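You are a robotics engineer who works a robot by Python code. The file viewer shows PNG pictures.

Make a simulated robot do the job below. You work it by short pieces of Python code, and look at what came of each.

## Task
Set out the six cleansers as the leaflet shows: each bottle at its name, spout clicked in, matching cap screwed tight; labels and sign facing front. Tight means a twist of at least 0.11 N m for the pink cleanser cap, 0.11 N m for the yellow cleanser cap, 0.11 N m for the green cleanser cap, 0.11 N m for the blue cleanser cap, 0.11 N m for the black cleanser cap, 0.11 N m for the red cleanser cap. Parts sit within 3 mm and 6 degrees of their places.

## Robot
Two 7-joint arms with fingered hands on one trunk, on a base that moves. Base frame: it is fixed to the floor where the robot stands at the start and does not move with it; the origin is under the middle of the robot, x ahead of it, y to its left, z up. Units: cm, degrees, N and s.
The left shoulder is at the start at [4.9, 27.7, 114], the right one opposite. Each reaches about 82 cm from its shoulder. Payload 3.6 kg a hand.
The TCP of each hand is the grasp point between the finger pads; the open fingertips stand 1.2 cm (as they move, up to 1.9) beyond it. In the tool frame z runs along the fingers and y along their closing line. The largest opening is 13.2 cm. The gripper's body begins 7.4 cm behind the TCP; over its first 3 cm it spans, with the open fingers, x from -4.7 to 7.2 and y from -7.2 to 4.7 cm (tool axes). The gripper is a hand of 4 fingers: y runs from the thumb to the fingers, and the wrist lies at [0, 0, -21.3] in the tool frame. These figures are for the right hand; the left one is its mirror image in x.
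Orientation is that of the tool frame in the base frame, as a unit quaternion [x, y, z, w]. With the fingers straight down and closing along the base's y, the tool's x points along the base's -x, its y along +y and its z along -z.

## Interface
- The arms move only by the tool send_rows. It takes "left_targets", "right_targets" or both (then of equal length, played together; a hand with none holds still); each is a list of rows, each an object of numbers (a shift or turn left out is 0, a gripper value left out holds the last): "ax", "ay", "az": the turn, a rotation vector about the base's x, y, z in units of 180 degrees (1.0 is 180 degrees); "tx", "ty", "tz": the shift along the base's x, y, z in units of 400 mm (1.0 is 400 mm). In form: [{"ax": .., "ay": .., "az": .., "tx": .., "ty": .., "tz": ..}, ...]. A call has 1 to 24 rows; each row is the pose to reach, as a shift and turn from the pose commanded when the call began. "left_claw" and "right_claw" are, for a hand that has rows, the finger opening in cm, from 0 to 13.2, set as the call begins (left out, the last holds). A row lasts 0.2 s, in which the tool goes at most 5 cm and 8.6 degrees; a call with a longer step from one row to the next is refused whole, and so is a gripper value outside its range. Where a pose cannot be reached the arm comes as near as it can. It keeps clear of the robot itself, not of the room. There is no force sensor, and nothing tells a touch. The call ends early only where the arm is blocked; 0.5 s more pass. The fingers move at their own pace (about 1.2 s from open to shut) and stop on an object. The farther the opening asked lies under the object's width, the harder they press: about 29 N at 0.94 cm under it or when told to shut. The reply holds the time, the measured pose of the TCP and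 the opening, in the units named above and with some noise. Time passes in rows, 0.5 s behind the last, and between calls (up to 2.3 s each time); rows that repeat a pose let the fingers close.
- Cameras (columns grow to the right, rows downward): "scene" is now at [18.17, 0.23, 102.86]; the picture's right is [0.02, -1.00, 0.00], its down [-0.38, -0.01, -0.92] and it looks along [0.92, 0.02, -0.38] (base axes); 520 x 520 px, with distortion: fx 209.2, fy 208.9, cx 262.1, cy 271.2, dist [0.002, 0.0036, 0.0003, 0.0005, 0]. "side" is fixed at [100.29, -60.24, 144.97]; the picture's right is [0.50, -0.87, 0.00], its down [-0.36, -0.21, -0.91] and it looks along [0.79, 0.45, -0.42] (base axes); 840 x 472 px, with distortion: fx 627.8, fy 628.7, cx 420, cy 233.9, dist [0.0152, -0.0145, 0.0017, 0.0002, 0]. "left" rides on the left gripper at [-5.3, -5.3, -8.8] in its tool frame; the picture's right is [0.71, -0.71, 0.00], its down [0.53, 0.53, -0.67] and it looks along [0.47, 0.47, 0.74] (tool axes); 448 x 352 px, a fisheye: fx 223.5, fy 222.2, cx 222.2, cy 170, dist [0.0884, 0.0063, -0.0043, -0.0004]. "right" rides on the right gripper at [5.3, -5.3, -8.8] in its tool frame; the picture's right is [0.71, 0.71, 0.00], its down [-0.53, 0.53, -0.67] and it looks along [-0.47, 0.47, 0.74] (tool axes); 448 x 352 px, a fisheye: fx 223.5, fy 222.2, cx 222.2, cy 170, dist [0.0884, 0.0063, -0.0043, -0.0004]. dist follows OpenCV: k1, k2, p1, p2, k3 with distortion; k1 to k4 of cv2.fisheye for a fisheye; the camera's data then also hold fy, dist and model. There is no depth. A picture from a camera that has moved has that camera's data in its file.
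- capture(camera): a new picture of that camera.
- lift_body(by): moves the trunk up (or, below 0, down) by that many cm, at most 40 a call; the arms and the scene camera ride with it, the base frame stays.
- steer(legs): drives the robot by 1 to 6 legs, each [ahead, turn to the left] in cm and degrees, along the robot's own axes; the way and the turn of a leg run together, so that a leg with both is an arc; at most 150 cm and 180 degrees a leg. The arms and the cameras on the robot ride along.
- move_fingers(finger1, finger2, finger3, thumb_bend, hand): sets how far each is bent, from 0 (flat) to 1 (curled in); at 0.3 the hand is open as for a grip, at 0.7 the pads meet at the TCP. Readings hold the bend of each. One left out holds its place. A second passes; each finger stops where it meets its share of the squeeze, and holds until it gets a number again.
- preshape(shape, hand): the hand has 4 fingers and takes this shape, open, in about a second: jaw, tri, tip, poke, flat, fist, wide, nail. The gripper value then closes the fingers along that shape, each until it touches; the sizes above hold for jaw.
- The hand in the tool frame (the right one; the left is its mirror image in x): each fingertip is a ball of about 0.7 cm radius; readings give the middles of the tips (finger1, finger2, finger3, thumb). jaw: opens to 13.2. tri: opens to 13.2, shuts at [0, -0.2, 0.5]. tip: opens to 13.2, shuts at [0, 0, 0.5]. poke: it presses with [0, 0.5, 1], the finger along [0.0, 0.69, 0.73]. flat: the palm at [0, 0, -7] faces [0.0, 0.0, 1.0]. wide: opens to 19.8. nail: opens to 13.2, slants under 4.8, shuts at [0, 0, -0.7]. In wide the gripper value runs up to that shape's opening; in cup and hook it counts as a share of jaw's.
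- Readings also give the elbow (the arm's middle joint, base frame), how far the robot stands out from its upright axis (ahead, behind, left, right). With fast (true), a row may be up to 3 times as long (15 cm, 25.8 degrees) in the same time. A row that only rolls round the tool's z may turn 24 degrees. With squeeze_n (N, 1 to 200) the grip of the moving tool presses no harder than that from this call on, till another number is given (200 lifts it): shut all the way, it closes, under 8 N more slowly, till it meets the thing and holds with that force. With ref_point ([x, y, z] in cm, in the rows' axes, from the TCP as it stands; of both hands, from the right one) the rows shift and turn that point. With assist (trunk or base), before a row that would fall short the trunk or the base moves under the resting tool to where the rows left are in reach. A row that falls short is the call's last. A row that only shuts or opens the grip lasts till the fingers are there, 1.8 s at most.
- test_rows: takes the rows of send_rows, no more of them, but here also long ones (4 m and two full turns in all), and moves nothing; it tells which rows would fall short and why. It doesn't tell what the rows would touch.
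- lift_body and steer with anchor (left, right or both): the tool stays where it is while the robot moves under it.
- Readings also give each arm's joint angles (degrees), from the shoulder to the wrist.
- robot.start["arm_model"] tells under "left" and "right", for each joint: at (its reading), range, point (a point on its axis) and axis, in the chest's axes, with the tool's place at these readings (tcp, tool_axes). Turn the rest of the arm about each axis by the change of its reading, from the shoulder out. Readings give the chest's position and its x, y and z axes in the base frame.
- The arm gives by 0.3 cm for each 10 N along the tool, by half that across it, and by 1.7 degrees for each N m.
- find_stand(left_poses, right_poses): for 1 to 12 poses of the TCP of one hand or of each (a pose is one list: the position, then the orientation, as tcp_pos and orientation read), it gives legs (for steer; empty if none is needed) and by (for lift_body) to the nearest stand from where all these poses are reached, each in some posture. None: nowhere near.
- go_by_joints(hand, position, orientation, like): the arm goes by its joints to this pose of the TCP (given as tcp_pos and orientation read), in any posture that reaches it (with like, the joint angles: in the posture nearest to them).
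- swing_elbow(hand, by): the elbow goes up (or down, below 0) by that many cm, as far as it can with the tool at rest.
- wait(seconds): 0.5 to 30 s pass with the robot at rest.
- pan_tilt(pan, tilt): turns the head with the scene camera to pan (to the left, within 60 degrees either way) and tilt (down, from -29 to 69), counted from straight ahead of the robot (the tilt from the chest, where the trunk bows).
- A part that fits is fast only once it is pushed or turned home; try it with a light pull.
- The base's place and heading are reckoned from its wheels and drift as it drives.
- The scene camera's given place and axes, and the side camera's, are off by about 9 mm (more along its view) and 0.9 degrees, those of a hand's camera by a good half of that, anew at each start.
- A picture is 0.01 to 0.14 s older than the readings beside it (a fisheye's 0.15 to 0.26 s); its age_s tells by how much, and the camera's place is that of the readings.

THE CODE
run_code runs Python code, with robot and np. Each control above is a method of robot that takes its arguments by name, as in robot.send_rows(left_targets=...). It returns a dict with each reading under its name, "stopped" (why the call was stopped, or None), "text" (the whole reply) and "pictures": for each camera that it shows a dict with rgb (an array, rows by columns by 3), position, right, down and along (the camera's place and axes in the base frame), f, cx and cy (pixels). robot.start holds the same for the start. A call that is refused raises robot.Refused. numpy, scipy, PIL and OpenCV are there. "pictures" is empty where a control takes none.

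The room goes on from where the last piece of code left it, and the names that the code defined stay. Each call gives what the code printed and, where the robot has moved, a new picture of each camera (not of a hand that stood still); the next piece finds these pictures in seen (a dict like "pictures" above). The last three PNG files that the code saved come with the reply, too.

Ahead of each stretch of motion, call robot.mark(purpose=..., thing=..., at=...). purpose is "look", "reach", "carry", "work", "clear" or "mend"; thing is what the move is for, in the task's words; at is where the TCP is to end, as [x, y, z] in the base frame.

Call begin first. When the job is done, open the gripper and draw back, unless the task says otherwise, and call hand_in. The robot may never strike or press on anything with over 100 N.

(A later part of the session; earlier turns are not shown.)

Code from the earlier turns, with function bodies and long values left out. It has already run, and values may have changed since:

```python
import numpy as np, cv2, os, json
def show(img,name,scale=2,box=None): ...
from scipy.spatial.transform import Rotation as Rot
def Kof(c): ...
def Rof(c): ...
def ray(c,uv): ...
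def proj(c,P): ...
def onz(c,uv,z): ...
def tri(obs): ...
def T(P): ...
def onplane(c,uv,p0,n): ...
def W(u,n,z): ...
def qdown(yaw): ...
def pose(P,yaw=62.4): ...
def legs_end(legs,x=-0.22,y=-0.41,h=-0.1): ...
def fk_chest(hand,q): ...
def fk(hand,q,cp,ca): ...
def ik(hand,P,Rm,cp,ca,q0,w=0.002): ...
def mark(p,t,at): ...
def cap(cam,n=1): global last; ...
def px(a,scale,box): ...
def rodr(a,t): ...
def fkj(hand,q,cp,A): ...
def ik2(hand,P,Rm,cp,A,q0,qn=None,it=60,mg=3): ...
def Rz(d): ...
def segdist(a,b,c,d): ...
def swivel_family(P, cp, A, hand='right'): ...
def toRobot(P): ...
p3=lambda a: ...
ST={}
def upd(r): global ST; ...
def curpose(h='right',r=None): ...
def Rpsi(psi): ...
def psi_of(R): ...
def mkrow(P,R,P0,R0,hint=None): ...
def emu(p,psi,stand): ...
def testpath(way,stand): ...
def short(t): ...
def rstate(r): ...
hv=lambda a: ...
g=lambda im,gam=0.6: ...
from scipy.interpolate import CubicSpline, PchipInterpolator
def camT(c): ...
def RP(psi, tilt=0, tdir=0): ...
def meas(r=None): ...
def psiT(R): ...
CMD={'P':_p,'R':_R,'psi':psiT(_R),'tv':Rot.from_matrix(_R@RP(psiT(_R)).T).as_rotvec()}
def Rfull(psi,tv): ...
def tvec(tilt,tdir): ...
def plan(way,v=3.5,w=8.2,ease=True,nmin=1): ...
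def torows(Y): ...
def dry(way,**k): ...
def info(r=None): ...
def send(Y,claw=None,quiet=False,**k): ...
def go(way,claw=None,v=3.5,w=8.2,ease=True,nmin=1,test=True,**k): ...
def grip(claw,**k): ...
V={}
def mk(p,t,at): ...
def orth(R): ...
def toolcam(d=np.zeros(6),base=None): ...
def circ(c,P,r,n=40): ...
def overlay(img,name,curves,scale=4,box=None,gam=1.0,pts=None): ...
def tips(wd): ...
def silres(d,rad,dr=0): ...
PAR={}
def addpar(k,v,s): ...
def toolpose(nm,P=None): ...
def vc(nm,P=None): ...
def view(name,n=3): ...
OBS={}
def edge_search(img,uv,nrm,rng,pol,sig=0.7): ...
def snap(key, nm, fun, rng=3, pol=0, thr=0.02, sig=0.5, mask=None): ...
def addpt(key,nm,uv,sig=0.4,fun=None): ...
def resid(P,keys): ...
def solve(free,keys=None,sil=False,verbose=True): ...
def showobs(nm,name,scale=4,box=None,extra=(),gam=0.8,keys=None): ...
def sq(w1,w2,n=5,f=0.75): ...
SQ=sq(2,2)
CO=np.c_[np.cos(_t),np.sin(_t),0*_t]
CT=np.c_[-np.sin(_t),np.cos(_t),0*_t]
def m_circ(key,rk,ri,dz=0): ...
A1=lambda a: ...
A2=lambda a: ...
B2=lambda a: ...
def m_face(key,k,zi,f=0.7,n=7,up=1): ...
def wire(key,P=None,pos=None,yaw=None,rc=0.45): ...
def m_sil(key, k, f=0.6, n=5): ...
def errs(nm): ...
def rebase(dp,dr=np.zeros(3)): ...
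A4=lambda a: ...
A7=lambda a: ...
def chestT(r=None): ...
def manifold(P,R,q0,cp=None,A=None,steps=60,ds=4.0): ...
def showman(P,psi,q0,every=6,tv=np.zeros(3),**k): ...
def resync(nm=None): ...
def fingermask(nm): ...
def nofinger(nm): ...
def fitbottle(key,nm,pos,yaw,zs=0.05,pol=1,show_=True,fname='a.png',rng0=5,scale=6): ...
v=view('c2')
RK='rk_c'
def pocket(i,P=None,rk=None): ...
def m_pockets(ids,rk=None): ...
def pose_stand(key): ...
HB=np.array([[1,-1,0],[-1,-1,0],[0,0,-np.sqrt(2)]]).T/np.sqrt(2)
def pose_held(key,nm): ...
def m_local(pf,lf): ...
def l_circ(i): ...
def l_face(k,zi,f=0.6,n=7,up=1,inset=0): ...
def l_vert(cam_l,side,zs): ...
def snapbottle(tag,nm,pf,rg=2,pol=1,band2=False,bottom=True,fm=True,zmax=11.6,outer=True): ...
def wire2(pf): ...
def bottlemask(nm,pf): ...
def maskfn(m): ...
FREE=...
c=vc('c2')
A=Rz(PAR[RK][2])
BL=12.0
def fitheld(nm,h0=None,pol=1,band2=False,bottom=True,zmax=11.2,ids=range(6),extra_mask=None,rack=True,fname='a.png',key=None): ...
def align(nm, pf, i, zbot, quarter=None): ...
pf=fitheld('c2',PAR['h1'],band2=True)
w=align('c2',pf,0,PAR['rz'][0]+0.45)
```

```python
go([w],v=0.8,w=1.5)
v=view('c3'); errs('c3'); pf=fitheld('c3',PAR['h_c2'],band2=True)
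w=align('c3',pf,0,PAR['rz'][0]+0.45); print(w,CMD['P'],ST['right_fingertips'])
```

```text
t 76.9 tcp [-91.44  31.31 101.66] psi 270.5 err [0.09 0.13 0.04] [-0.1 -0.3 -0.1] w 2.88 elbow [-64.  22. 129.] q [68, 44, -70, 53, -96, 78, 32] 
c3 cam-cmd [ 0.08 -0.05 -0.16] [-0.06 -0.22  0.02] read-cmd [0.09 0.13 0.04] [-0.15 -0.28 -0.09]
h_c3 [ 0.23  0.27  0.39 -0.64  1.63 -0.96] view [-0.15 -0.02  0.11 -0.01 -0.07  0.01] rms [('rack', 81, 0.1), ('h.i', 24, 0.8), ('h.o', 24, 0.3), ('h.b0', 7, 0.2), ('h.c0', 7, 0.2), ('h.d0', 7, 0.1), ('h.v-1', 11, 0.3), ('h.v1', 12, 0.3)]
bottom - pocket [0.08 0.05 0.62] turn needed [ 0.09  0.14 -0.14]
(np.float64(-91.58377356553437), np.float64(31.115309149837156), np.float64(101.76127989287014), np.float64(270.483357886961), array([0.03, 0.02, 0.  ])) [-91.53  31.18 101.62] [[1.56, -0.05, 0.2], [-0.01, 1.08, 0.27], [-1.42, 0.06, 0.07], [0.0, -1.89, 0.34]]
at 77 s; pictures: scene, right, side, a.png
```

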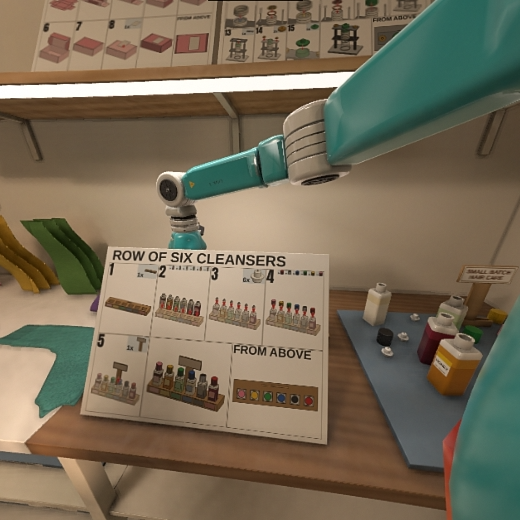

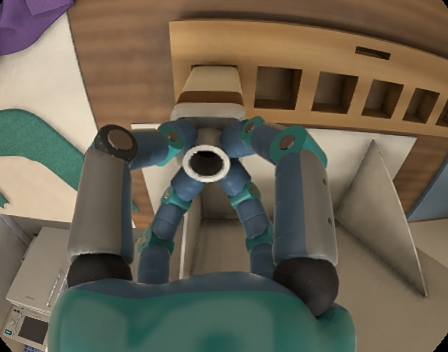

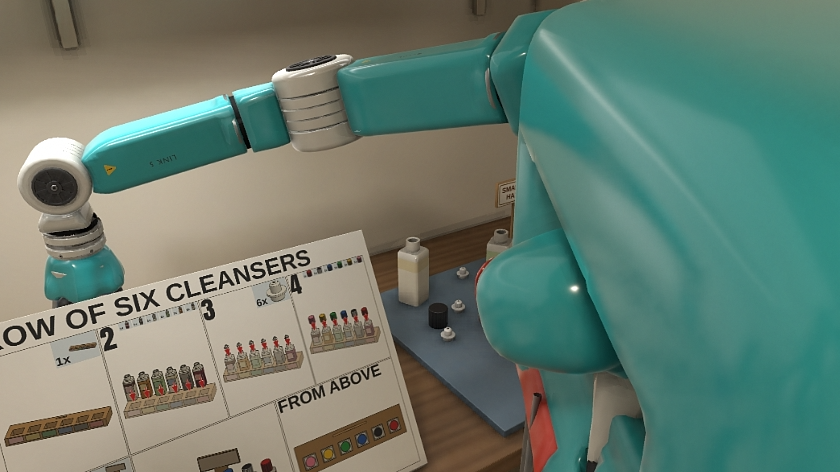

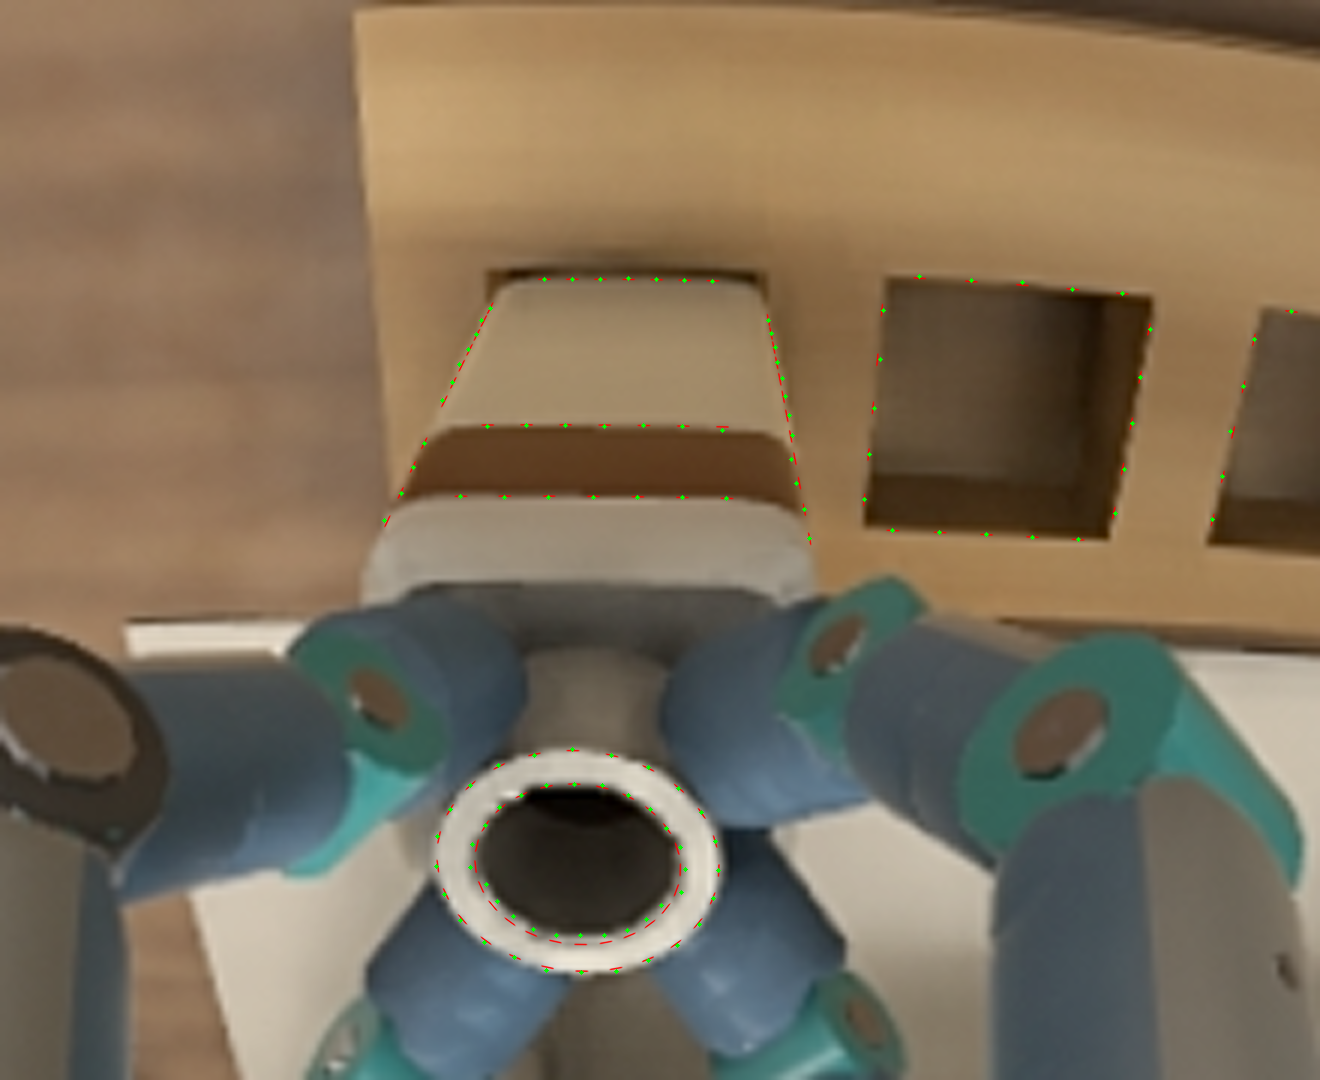

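```python
go([(w[0],w[1],101.3,w[3],w[4]),(w[0],w[1],100.5,w[3],w[4])],v=0.35)
v=view('c4'); errs('c4'); pf=fitheld('c4',PAR['h_c3'],band2=True,bottom=False,zmax=10.5)
w=align('c4',pf,0,PAR['rz'][0]-2.4); print(w,CMD['P'],ST['right_fingertips'])
```

```text
t 78.4 tcp [-91.5   31.19 100.49] psi 270.7 err [ 0.08  0.07 -0.01] [0.1 0.1 0.2] w 2.89 elbow [-65.  21. 128.] q [67, 43, -71, 52, -97, 76, 32] 
c4 cam-cmd [-0.15 -0.1  -0.01] [-0.01  0.05  0.05] read-cmd [ 0.08  0.07 -0.01] [0.09 0.11 0.18]
h_c4 [ 0.27  0.26  0.44 -0.59  2.17 -1.32] view [ 0.06  0.07  0.05  0.02 -0.06  0.1 ] rms [('rack', 69, 0.1), ('h.i', 24, 0.8), ('h.o', 24, 0.2), ('h.b0', 7, 0.2), ('h.c0', 7, 0.2), ('h.v-1', 12, 0.5), ('h.v1', 12, 0.6)]
bottom - pocket [-0.08 -0.02 -0.35] turn needed [ 0.46 -0.34  0.23]
(np.float64(-91.57065646589784), np.float64(31.04552516615576), np.float64(98.77120796346424), np.float64(270.7299541926134), array([0.04, 0.01, 0.  ])) [-91.58  31.12 100.5 ] [[1.56, -0.05, 0.2], [-0.01, 1.08, 0.27], [-1.42, 0.06, 0.07], [0.0, -1.89, 0.34]]
at 78 s; pictures: scene, right, side, a.png
```

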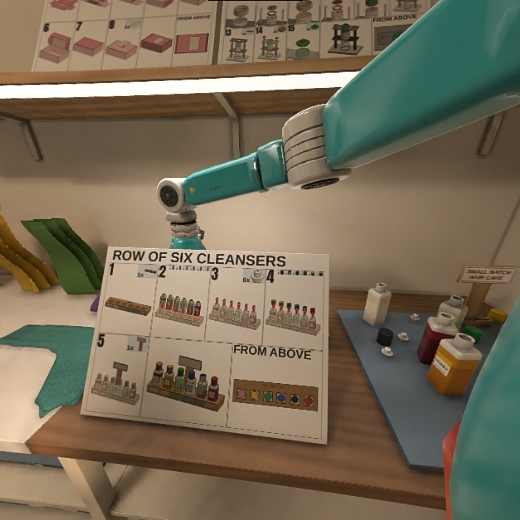

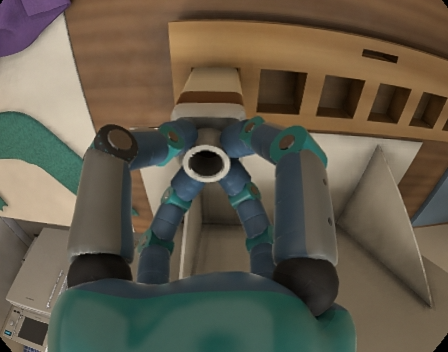

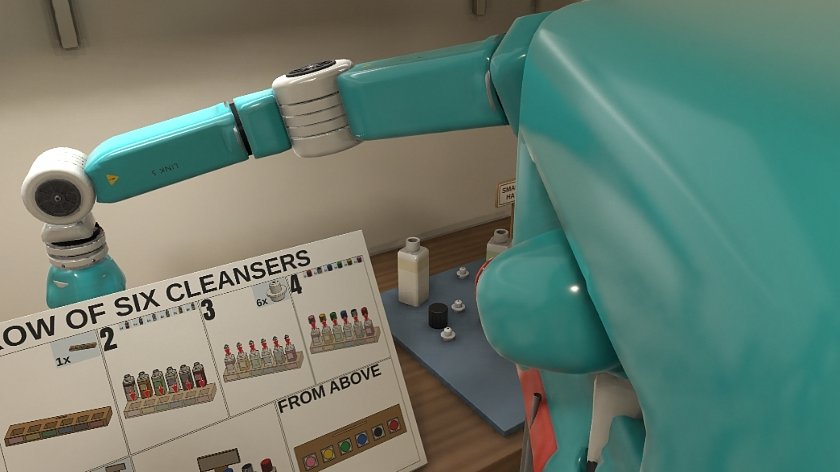

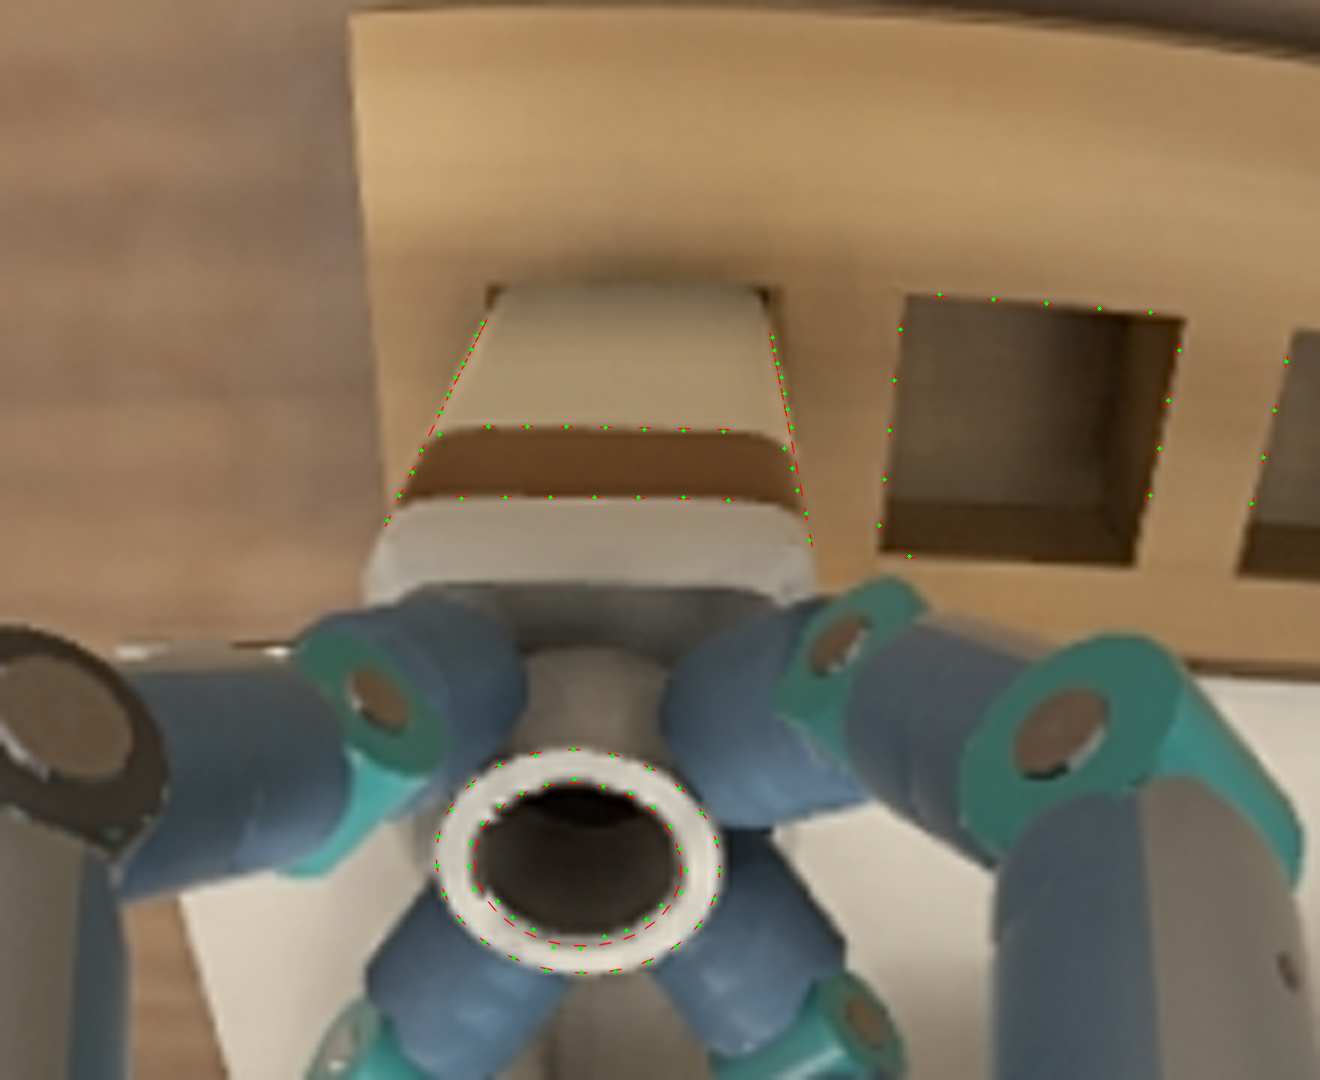

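```python
go([(-91.55,31.08,98.75,270.6,CMD['tv'])],v=0.5)
v=view('c5'); pf=fitheld('c5',PAR['h_c4'],band2=True,bottom=False,zmax=8.8,fname=None); print(pf(PAR)[0]-pocket(0))
mk('clear','pink cleanser bottle',(-91.5,31.1,102.5))
def release(claw,rise,hold=2,v=0.9):
    y=np.r_[CMD['P'],CMD['psi'],CMD['tv']]; Y=[y+np.r_[0,0,0.05*(i+1),0,0,0,0] for i in range(hold)]
    n=max(2,int(np.ceil(rise/v))); Y+=[np.r_[y[:2],y[2]+0.05*hold+(rise-0.05*hold)*(i+1)/n,y[3],y[4:]*(1-(i+1)/n)] for i in range(n)]
    return send(np.array(Y),claw)
release(5.6,3.6)
v=view('c6'); errs('c6')
addpar('B0',np.r_[pocket(0)[:2],99.2],[1,1,1]); addpar('B0_y',[270],5)
for it in range(3):
    snapbottle('B0','c6',pose_stand('B0'),[3,2,1.5][it],band2=True,bottom=False,zmax=8.8); snap('rack','c6',m_pockets(range(1,6)),2,+1,mask=maskfn(fingermask('c6')|bottlemask('c6',pose_stand('B0'))))
    solve(['B0','B0_y','v_c6'],[k for k in OBS if k[0]=='c6'],verbose=2*(it==2))
print(pocket(0)); showobs('c6','a.png',6,(110,20,330,200))
```

```text
t 79.9 tcp [-91.53  31.11  98.77] psi 270.7 err [0.02 0.03 0.02] [0.1 0.1 0.1] w 2.85 elbow [-65.  21. 128.] q [66, 41, -71, 50, -98, 74, 31] 
h_c5 [ 0.22  0.23  0.43 -0.5   1.36 -1.3 ] view [-0.12 -0.08  0.05 -0.03 -0.01  0.05] rms [('rack', 58, 0.2), ('h.i', 24, 0.7), ('h.o', 24, 0.2), ('h.b0', 7, 0.2), ('h.c0', 7, 0.1), ('h.v-1', 12, 0.5), ('h.v1', 11, 0.6)]
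[-0.01 -0.09  9.46]
t 82.4 tcp [-91.59  31.22 102.36] psi 270.7 err [-0.04  0.14  0.01] [0.1 0.1 0.1] w 5.64 elbow [-65.  22. 129.] q [69, 43, -70, 51, -95, 80, 30] 
c6 cam-cmd [-0.02 -0.16 -0.08] [0.09 0.02 0.02] read-cmd [-0.04  0.14  0.01] [0.09 0.07 0.06]
  B0 [-91.942, 31.19, 98.657] +- [0.02, 0.03, 0.06]
  B0_y [269.62] +- [0.61]
  v_c6 [-0.121, 0.095, 0.006, 0.047, -0.036, 0.054] +- [0.02, 0.03, 0.04, 0.09, 0.07, 0.06]
  rms {'c6/rack': (74, 0.13), 'c6/B0.i': (24, 0.38), 'c6/B0.o': (23, 0.3), 'c6/B0.b2': (7, 0.23), 'c6/B0.c2': (7, 0.18), 'c6/B0.v-1': (12, 0.45), 'c6/B0.v1': (11, 0.68)}
[-91.92  31.27  89.66]
at 82 s; pictures: scene, right, side, a.png
```

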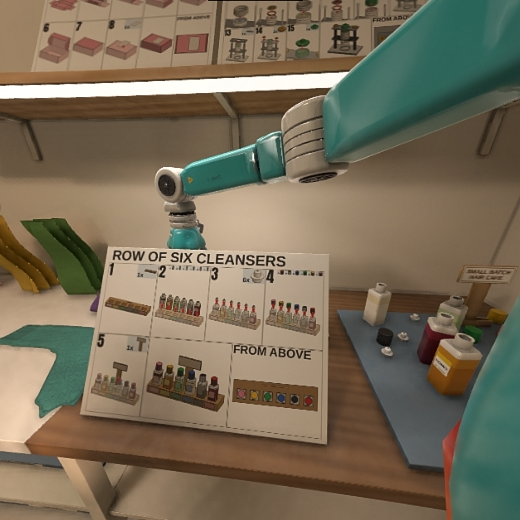

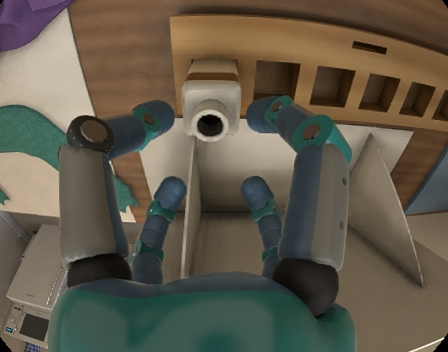

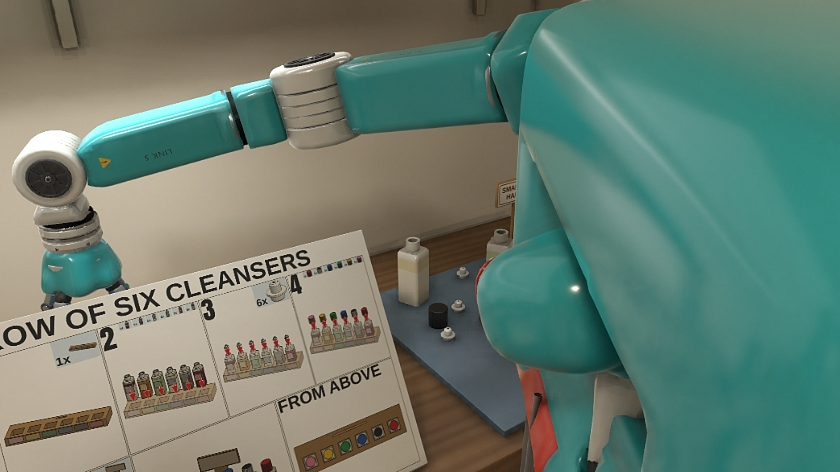

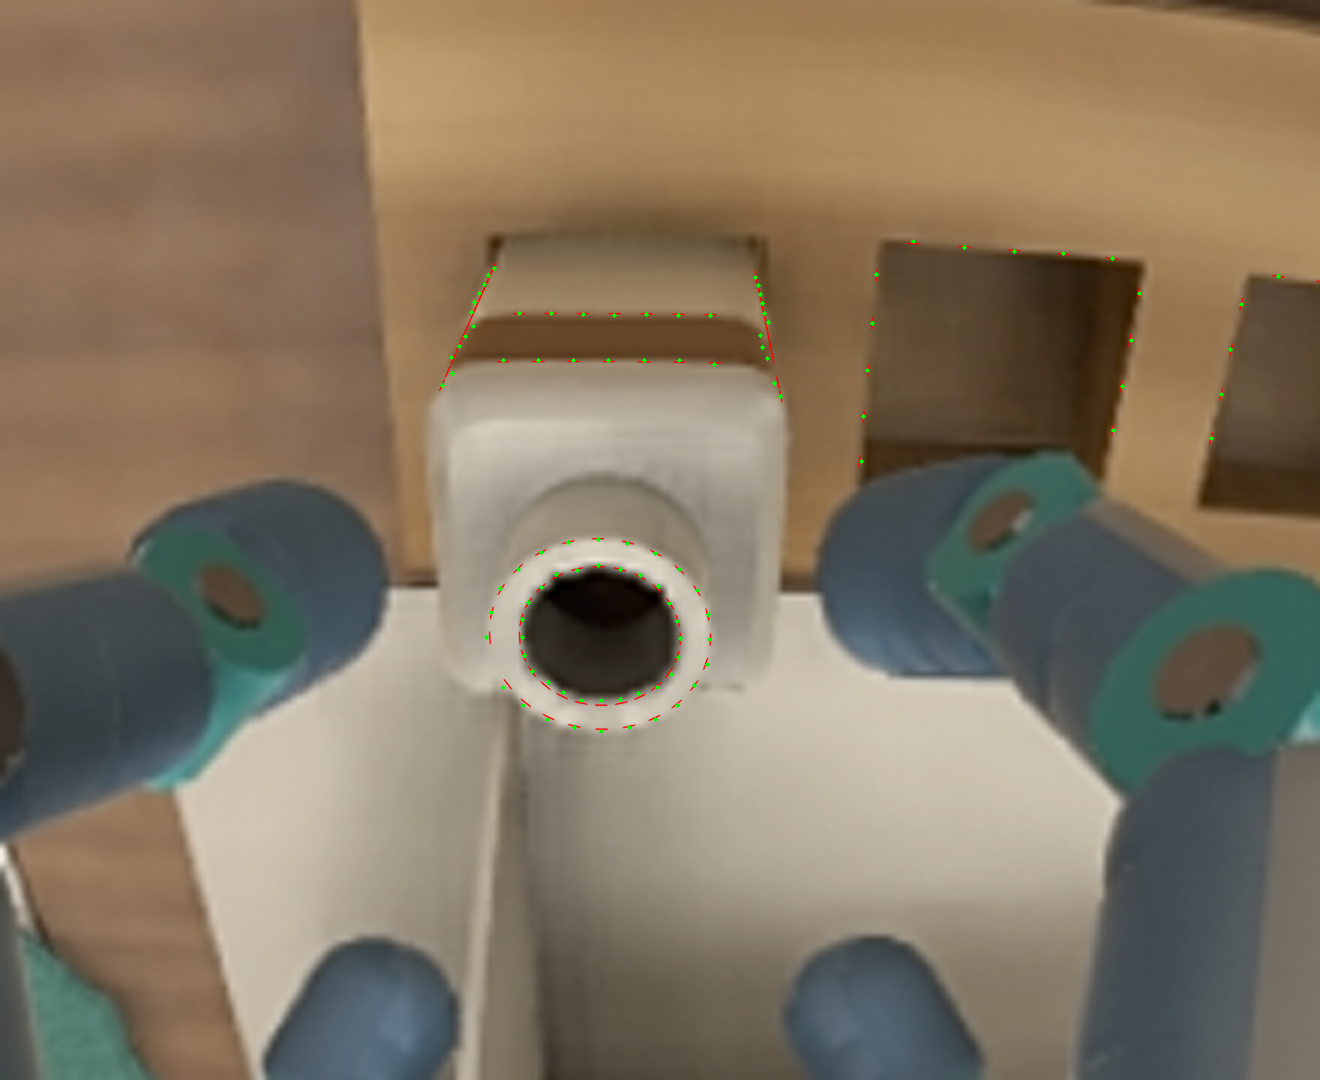

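```python
BL=11.6
c=vc('c1'); Mx=lambda a:px(a,4,(0,0))
EST={'bluB':onz(c,Mx((1494,80)),98.75),'redB':onz(c,Mx((1526,704)),98.75)}
EST['yelB']=onz(vc('a2'),A2((1087,20)),98.8)+[0.06,-0.3,0]; print(EST)
y=EST['yelB']
way=[(-80,31.5,103.5,258),(-58,31,104,225),(-45,23,103.2,200),(y[0],y[1],102,187)]
print(dry(way)); print(dry(way+[(y[0],y[1],98.8,187),(y[0],y[1],102,187),(-45,20,104,220),(-55,31,104,260)]))
showman([y[0],y[1],102],187,[54,125,-114,135,-115,36,124],steps=40,ds=5,every=4)
```

```text
{'bluB': array([-42.05,  38.48,  98.75]), 'redB': array([-35.45,  24.68,  98.75]), 'yelB': array([-36.75,  17.37,  98.8 ])}
every row is in reach
every row is in reach
   [  86.  149. -139.  133. -107.   51.   93.] elbow [-20.   3. 142.] margin -2 
   [  73.  142. -133.  134. -106.   40.   98.] elbow [-23.   6. 146.] margin 5 
   [  59.  136. -125.  134. -105.   31.  102.] elbow [-25.   9. 148.] margin 10 
   [  48.  133. -118.  135. -106.   26.  105.] elbow [-27.  10. 150.] margin 9 
   [  33.  131. -107.  135. -107.   20.  110.] elbow [-29.  12. 151.] margin 9 
   [  19.  130.  -95.  135. -110.   15.  116.] elbow [-31.  13. 151.] margin 9 
   [   6.  130.  -85.  135. -115.   10.  124.] elbow [-33.  14. 152.] margin 9 
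   [  -4.  131.  -77.  135. -125.    7.  136.] elbow [-34.  15. 152.] margin 9 
   [ -10.  131.  -73.  135. -138.    5.  149.] elbow [-35.  16. 152.] margin 9 
   [ -14.  132.  -70.  135. -151.    5.  164.] elbow [-36.  16. 152.] margin 9 
   [ -16.  132.  -68.  135. -164.    4.  178.] elbow [-37.  16. 152.] margin -0
at 82 s; pictures: scene, side
```

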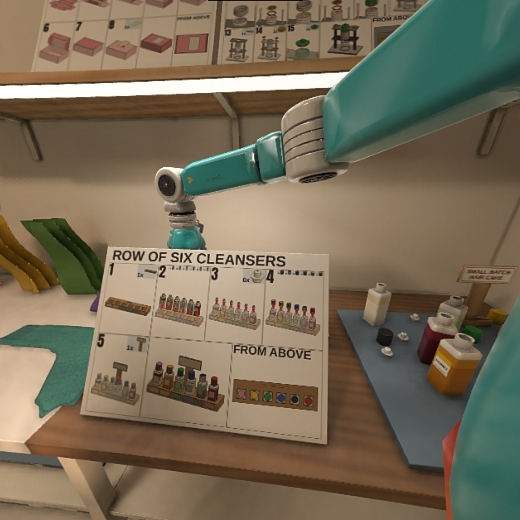

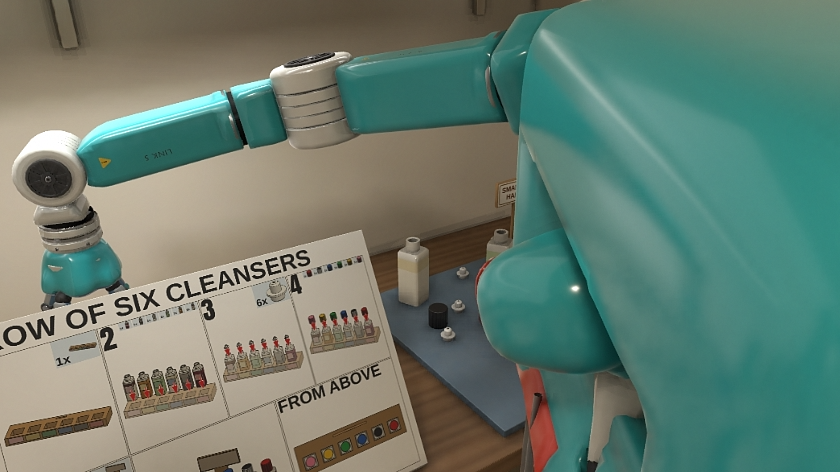

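```python
def plan(way,v=3.5,w=8.2,ease=True,nmin=1,vs=None,ve=None,ks=0.3,ke=0.22):
    X=[np.r_[CMD['P'],CMD['psi'],CMD['tv']]]
    for x in way:
        x=list(x); psi=x[3] if len(x)>3 and x[3] is not None else X[-1][3]
        X.append(np.r_[x[:3],psi,np.array(x[4],float) if len(x)>4 else np.zeros(3)])
    X=np.array(X); ang=lambda D:np.hypot(D[:,3],np.degrees(np.linalg.norm(D[:,4:],axis=1)))
    cost=lambda D:np.maximum(np.linalg.norm(D[:,:3],axis=1)/v,ang(D)/w)
    s=np.r_[0,np.cumsum(np.maximum(cost(np.diff(X,axis=0)),1e-3))]
    f=PchipInterpolator(s,X) if len(X)>2 else (lambda t:X[0]+np.outer(t/s[-1],X[1]-X[0]))
    Y=f(np.linspace(0,s[-1],600)); D=np.diff(Y,axis=0); dl=np.linalg.norm(D[:,:3],axis=1); cl=np.cumsum(dl); vv=np.full(len(dl),float(v))
    if vs: vv=np.minimum(vv,vs+ks*cl)
    if ve: vv=np.minimum(vv,ve+ke*(cl[-1]-cl))
    c=np.r_[0,np.cumsum(np.maximum(np.maximum(dl/vv,ang(D)/w),1e-9))]; L=c[-1]
    for n in range(nmin,200):
        wts=np.ones(n)
        if ease and n>=3: wts[0]=0.55 if not vs else 0.8; wts[-1]=0.4 if not ve else 0.6
        if ease and n>=6 and not ve: wts[-2]=0.75
        if wts.sum()>=L: break
    t=np.cumsum(wts)/wts.sum()*L
    return np.array([np.interp(t,c,Y[:,i]) for i in range(7)]).T
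def go(way,claw=None,test=True,squeeze_n=None,**k):
    if test:
        t=dry(way,**k)
        if not t.startswith('every'): raise RuntimeError(t)
    Y=plan(way,**k); print('rows',len(Y))
    return send(Y,claw,**({'squeeze_n':squeeze_n} if squeeze_n else {}))
def locbottle(key,nm,pos,yaw,pol=1,fname='a.png',zs=0.08,bottom=False,zmax=11,rg0=6,band2=False):
    addpar(key,pos,[2,2,zs]); addpar(key+'_y',[yaw],12); pf=pose_stand(key); nf=nofinger(nm)
    for k in [k for k in OBS if k[0]==nm and k[1].startswith(key+'.')]: del OBS[k]
    for it in range(2):
        snap(key+'.i',nm,m_local(pf,l_circ(0)),[rg0,3][it],+1,thr=0.03,mask=nf); solve([key],[(nm,key+'.i')],verbose=False)
    for it in range(3):
        snapbottle(key,nm,pf,[4,2.5,1.5][it],pol=pol,bottom=bottom,zmax=zmax,band2=band2)
        ks=[k for k in OBS if k[0]==nm and k[1].startswith(key+'.')]; solve([key,key+'_y'],ks,verbose=False)
    print(key,PAR[key],PAR[key+'_y'],[(k[1],len(r),round(float(np.sqrt(np.mean(r**2)))*OBS[k][4],1)) for k,r in zip(ks,resid(PAR,ks)) if len(r)])
    if fname:
        c=vc(nm); uv=proj(c,PAR[key]-[0,0,4]); showobs(nm,fname,6,(uv[0]-80,uv[1]-65,uv[0]+80,uv[1]+75),extra=[(proj(c,x),2) for x in wire2(pf)[2:4]],keys=[k[1] for k in ks])
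    return PAR[key].copy(),PAR[key+'_y'][0]
mk('reach','yellow cleanser bottle',(y[0],y[1],98.85))
go(way,v=4.5,ve=0.9,vs=2)
v=view('d1'); errs('d1'); b,yw=locbottle('yb','d1',np.r_[y[:2],98.7],187)
```

```text
rows 19
t 86.7 tcp [-36.75  17.38 101.94] psi 187.1 err [-0.01  0.01 -0.06] [0.1 0.1 0.1] w 5.64 elbow [-30.  12. 152.] q [23, 131, -99, 136, -107, 16, 112] 
d1 cam-cmd [-0.05  0.07 -0.09] [-0.03  0.18  0.21] read-cmd [-0.01  0.01 -0.06] [0.12 0.1  0.1 ]
yb [-36.95  17.88  98.74] [187.07] [('yb.i', 24, 0.4), ('yb.o', 18, 0.4), ('yb.b2', 7, 0.1), ('yb.v-1', 12, 0.2), ('yb.v1', 12, 0.4)]
at 87 s; pictures: scene, right, side, a.png
```

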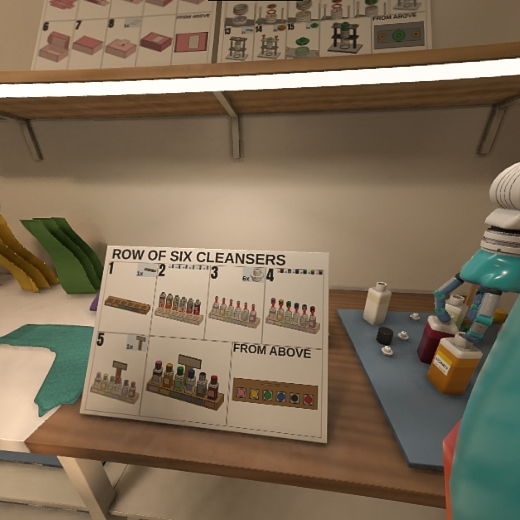

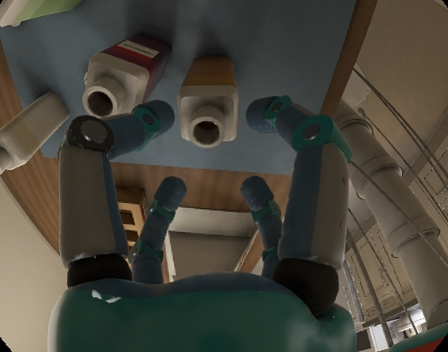

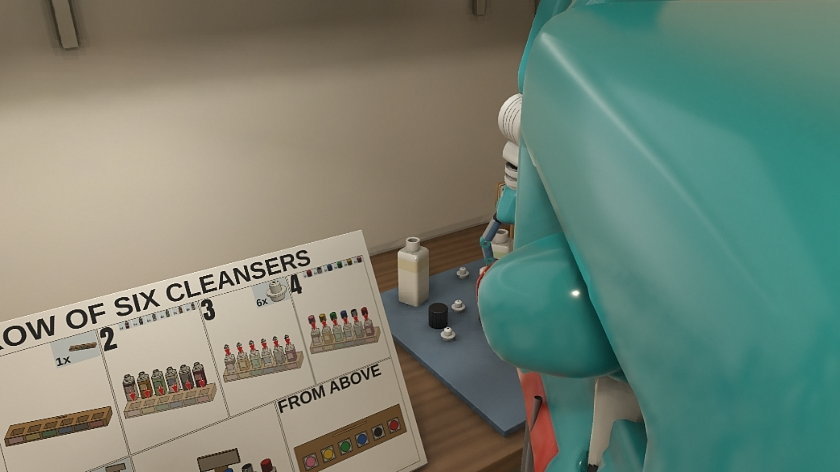

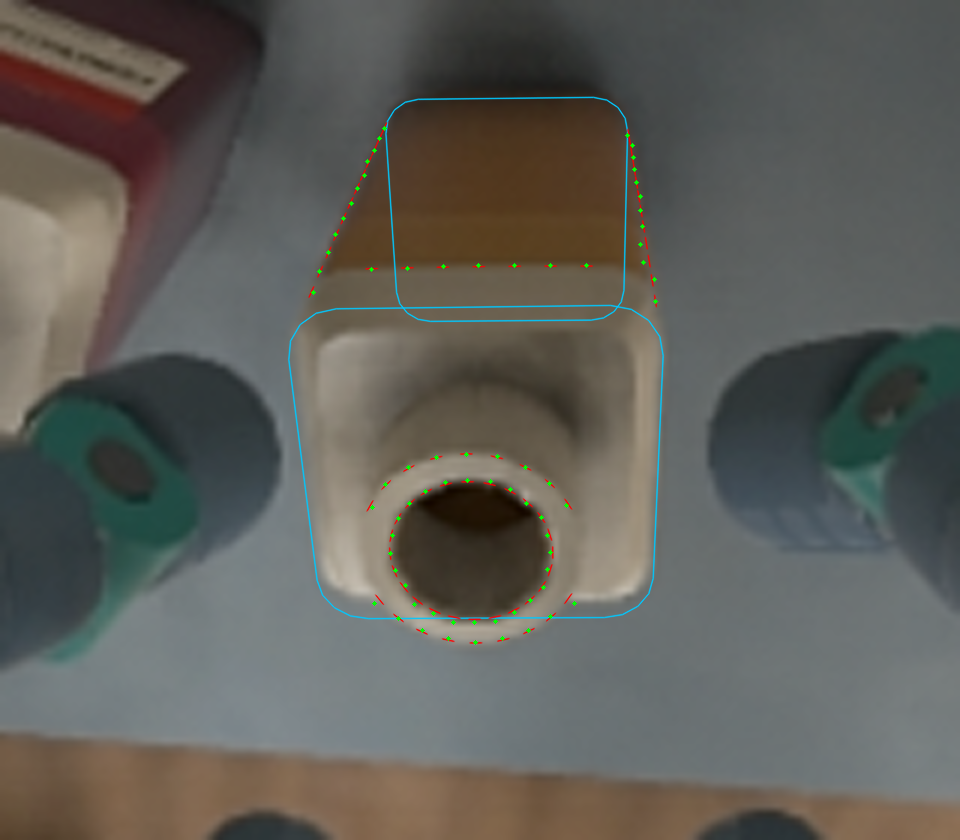

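```python
def rel_target(nm,P,k=0.7):
    # command that puts the tool at P as measured in view nm
    p,R=toolpose(nm); return np.array(P,float)-(p-V[nm]['cmd']['P'])*k
def grab_neck(nm,b,yw,nm2,psi=None,pol=1,v=0.55):
    t=rel_target(nm,b+[0,0,-0.02]); psi=yw if psi is None else psi
    go([(t[0],t[1],t[2]+1.6,psi),(t[0],t[1],t[2],psi)],v=v,w=2)
    view(nm2); b2,y2=locbottle('tmp',nm2,b,yw,pol=pol,fname=None,zs=0.15); p,R=toolpose(nm2); d=b2-p; print('neck - tcp',d)
    if np.abs(d[:2]).max()>0.3 or not -0.2<d[2]<0.22: raise RuntimeError('off')
    grip(0,squeeze_n=20); print(ST['right_fingertips'])
grab_neck('d1',b,yw,'d2')
v=view('d3'); pf=fitheld('d3',rack=False,bottom=False)
```

```text
rows 8
t 88.8 tcp [-36.87  18.04  98.75] psi 187.1 err [ 0.04  0.21 -0.03] [0.1 0.1 0. ] w 5.64 elbow [-30.  15. 148.] q [27, 124, -104, 132, -119, 17, 124] 
tmp [-37.01  17.88  98.84] [187.24] [('tmp.i', 24, 0.6), ('tmp.o', 23, 0.2), ('tmp.b2', 7, 0.2), ('tmp.v-1', 12, 0.2), ('tmp.v1', 10, 0.4)]
neck - tcp [-0.05 -0.08  0.06]
t 90.8 tcp [-36.84  18.01  98.74] psi 187.1 err [ 0.07  0.18 -0.04] [ 0.1 -0.   0. ] w 1.8 elbow [-30.  15. 148.] q [27, 124, -104, 132, -119, 17, 124] 
[[1.5, 0.02, 0.49], [-0.04, 1.49, 0.42], [-1.51, 0.02, 0.5], [0.0, -1.46, 0.54]]
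h_d3 [-0.13  0.01  0.16  0.28  0.55 -0.  ] view [0. 0. 0. 0. 0. 0.] rms [('h.i', 24, 0.5), ('h.o', 24, 0.3), ('h.b0', 7, 0.1), ('h.v-1', 12, 0.2), ('h.v1', 12, 0.4)]
at 91 s; pictures: scene, right, side, a.png
```

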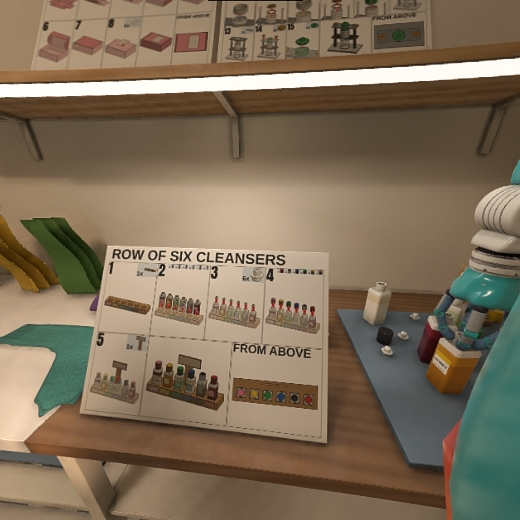

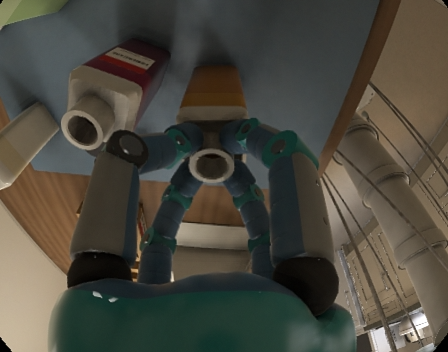

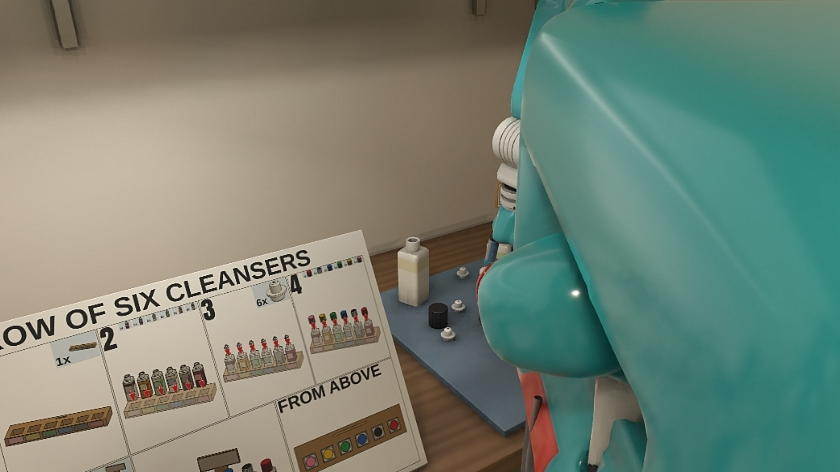

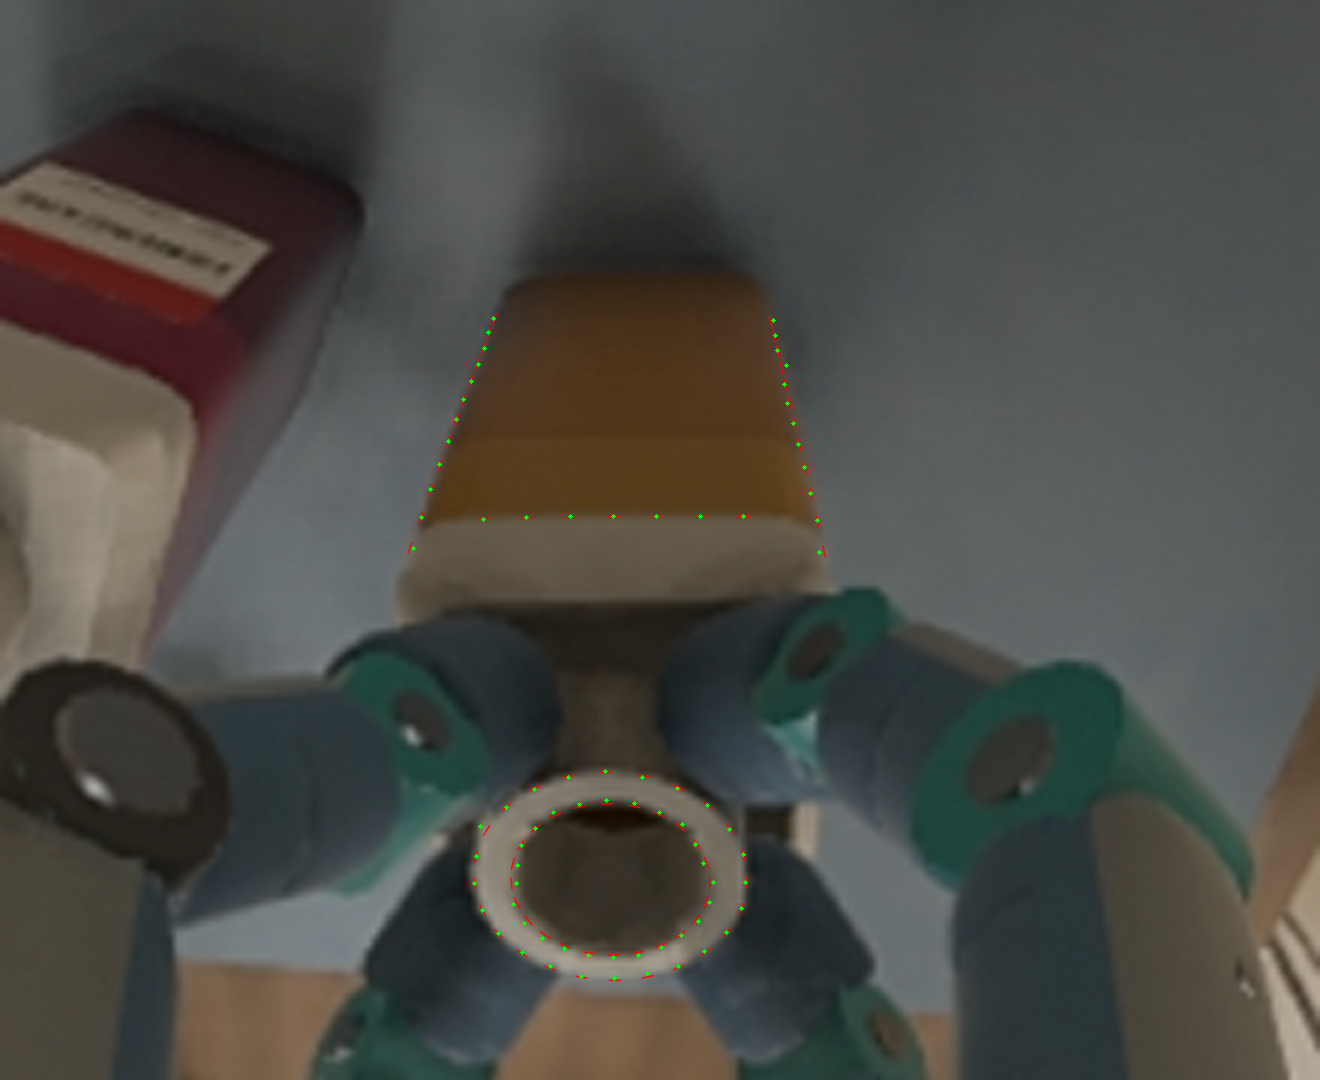

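```python
def over(i,z): 
    p=pocket(i); return (p[0]+0.05,p[1]+0.05,z)
mk('carry','yellow cleanser bottle',over(1,98.55))
P=CMD['P']
go([(P[0]-0.3,P[1],100.8,187),(-44,19,103.3,205),(-52,27,103.5,232),(-61,31.2,103.3,255),(-76,31.2,103,269.5),over(1,102.0)+(269.5,)],v=3.8,vs=0.7,ve=0.7,w=7)
def placed_mask(nm,ids):
    m=np.zeros((352,448),np.uint8)
    for i in ids: m|=bottlemask(nm,lambda P:(np.r_[pocket(i)[:2],98.7],Rz(0)))
    return m
v=view('d4'); errs('d4'); pf=fitheld('d4',PAR['h_d3'],extra_mask=placed_mask('d4',[0]),ids=range(1,6))
w=align('d4',pf,1,PAR['rz'][0]+0.3); print(w,CMD['P'])
```

```text
rows 24
t 96.8 tcp [-85.69  31.43 101.89] psi 269.5 err [-0.02  0.16 -0.11] [ 0.1 -0.1  0. ] w 1.9 elbow [-58.  24. 130.] q [64, 56, -69, 70, -95, 78, 37] 
d4 cam-cmd [ 0.09 -0.14 -0.2 ] [ 0.04 -0.12 -0.02] read-cmd [-0.02  0.16 -0.11] [ 0.07 -0.09  0.01]
h_d4 [-0.17  0.01  0.11  0.82  0.    0.61] view [-0.13  0.08  0.09  0.03 -0.06  0.09] rms [('rack', 85, 0.2), ('h.i', 24, 0.7), ('h.o', 24, 0.3), ('h.b0', 7, 0.3), ('h.d0', 7, 0.1), ('h.v-1', 12, 0.2), ('h.v1', 12, 0.6)]
bottom - pocket [-0.12 -0.16  0.66] turn needed [-0.07 -0.64 -0.62]
(np.float64(-85.67207233533661), np.float64(31.441721768130375), np.float64(101.56017279731076), np.float64(268.8760862848958), array([-0.  , -0.01,  0.  ])) [-85.67  31.27 102.  ]
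at 97 s; pictures: scene, right, side, a.png
```

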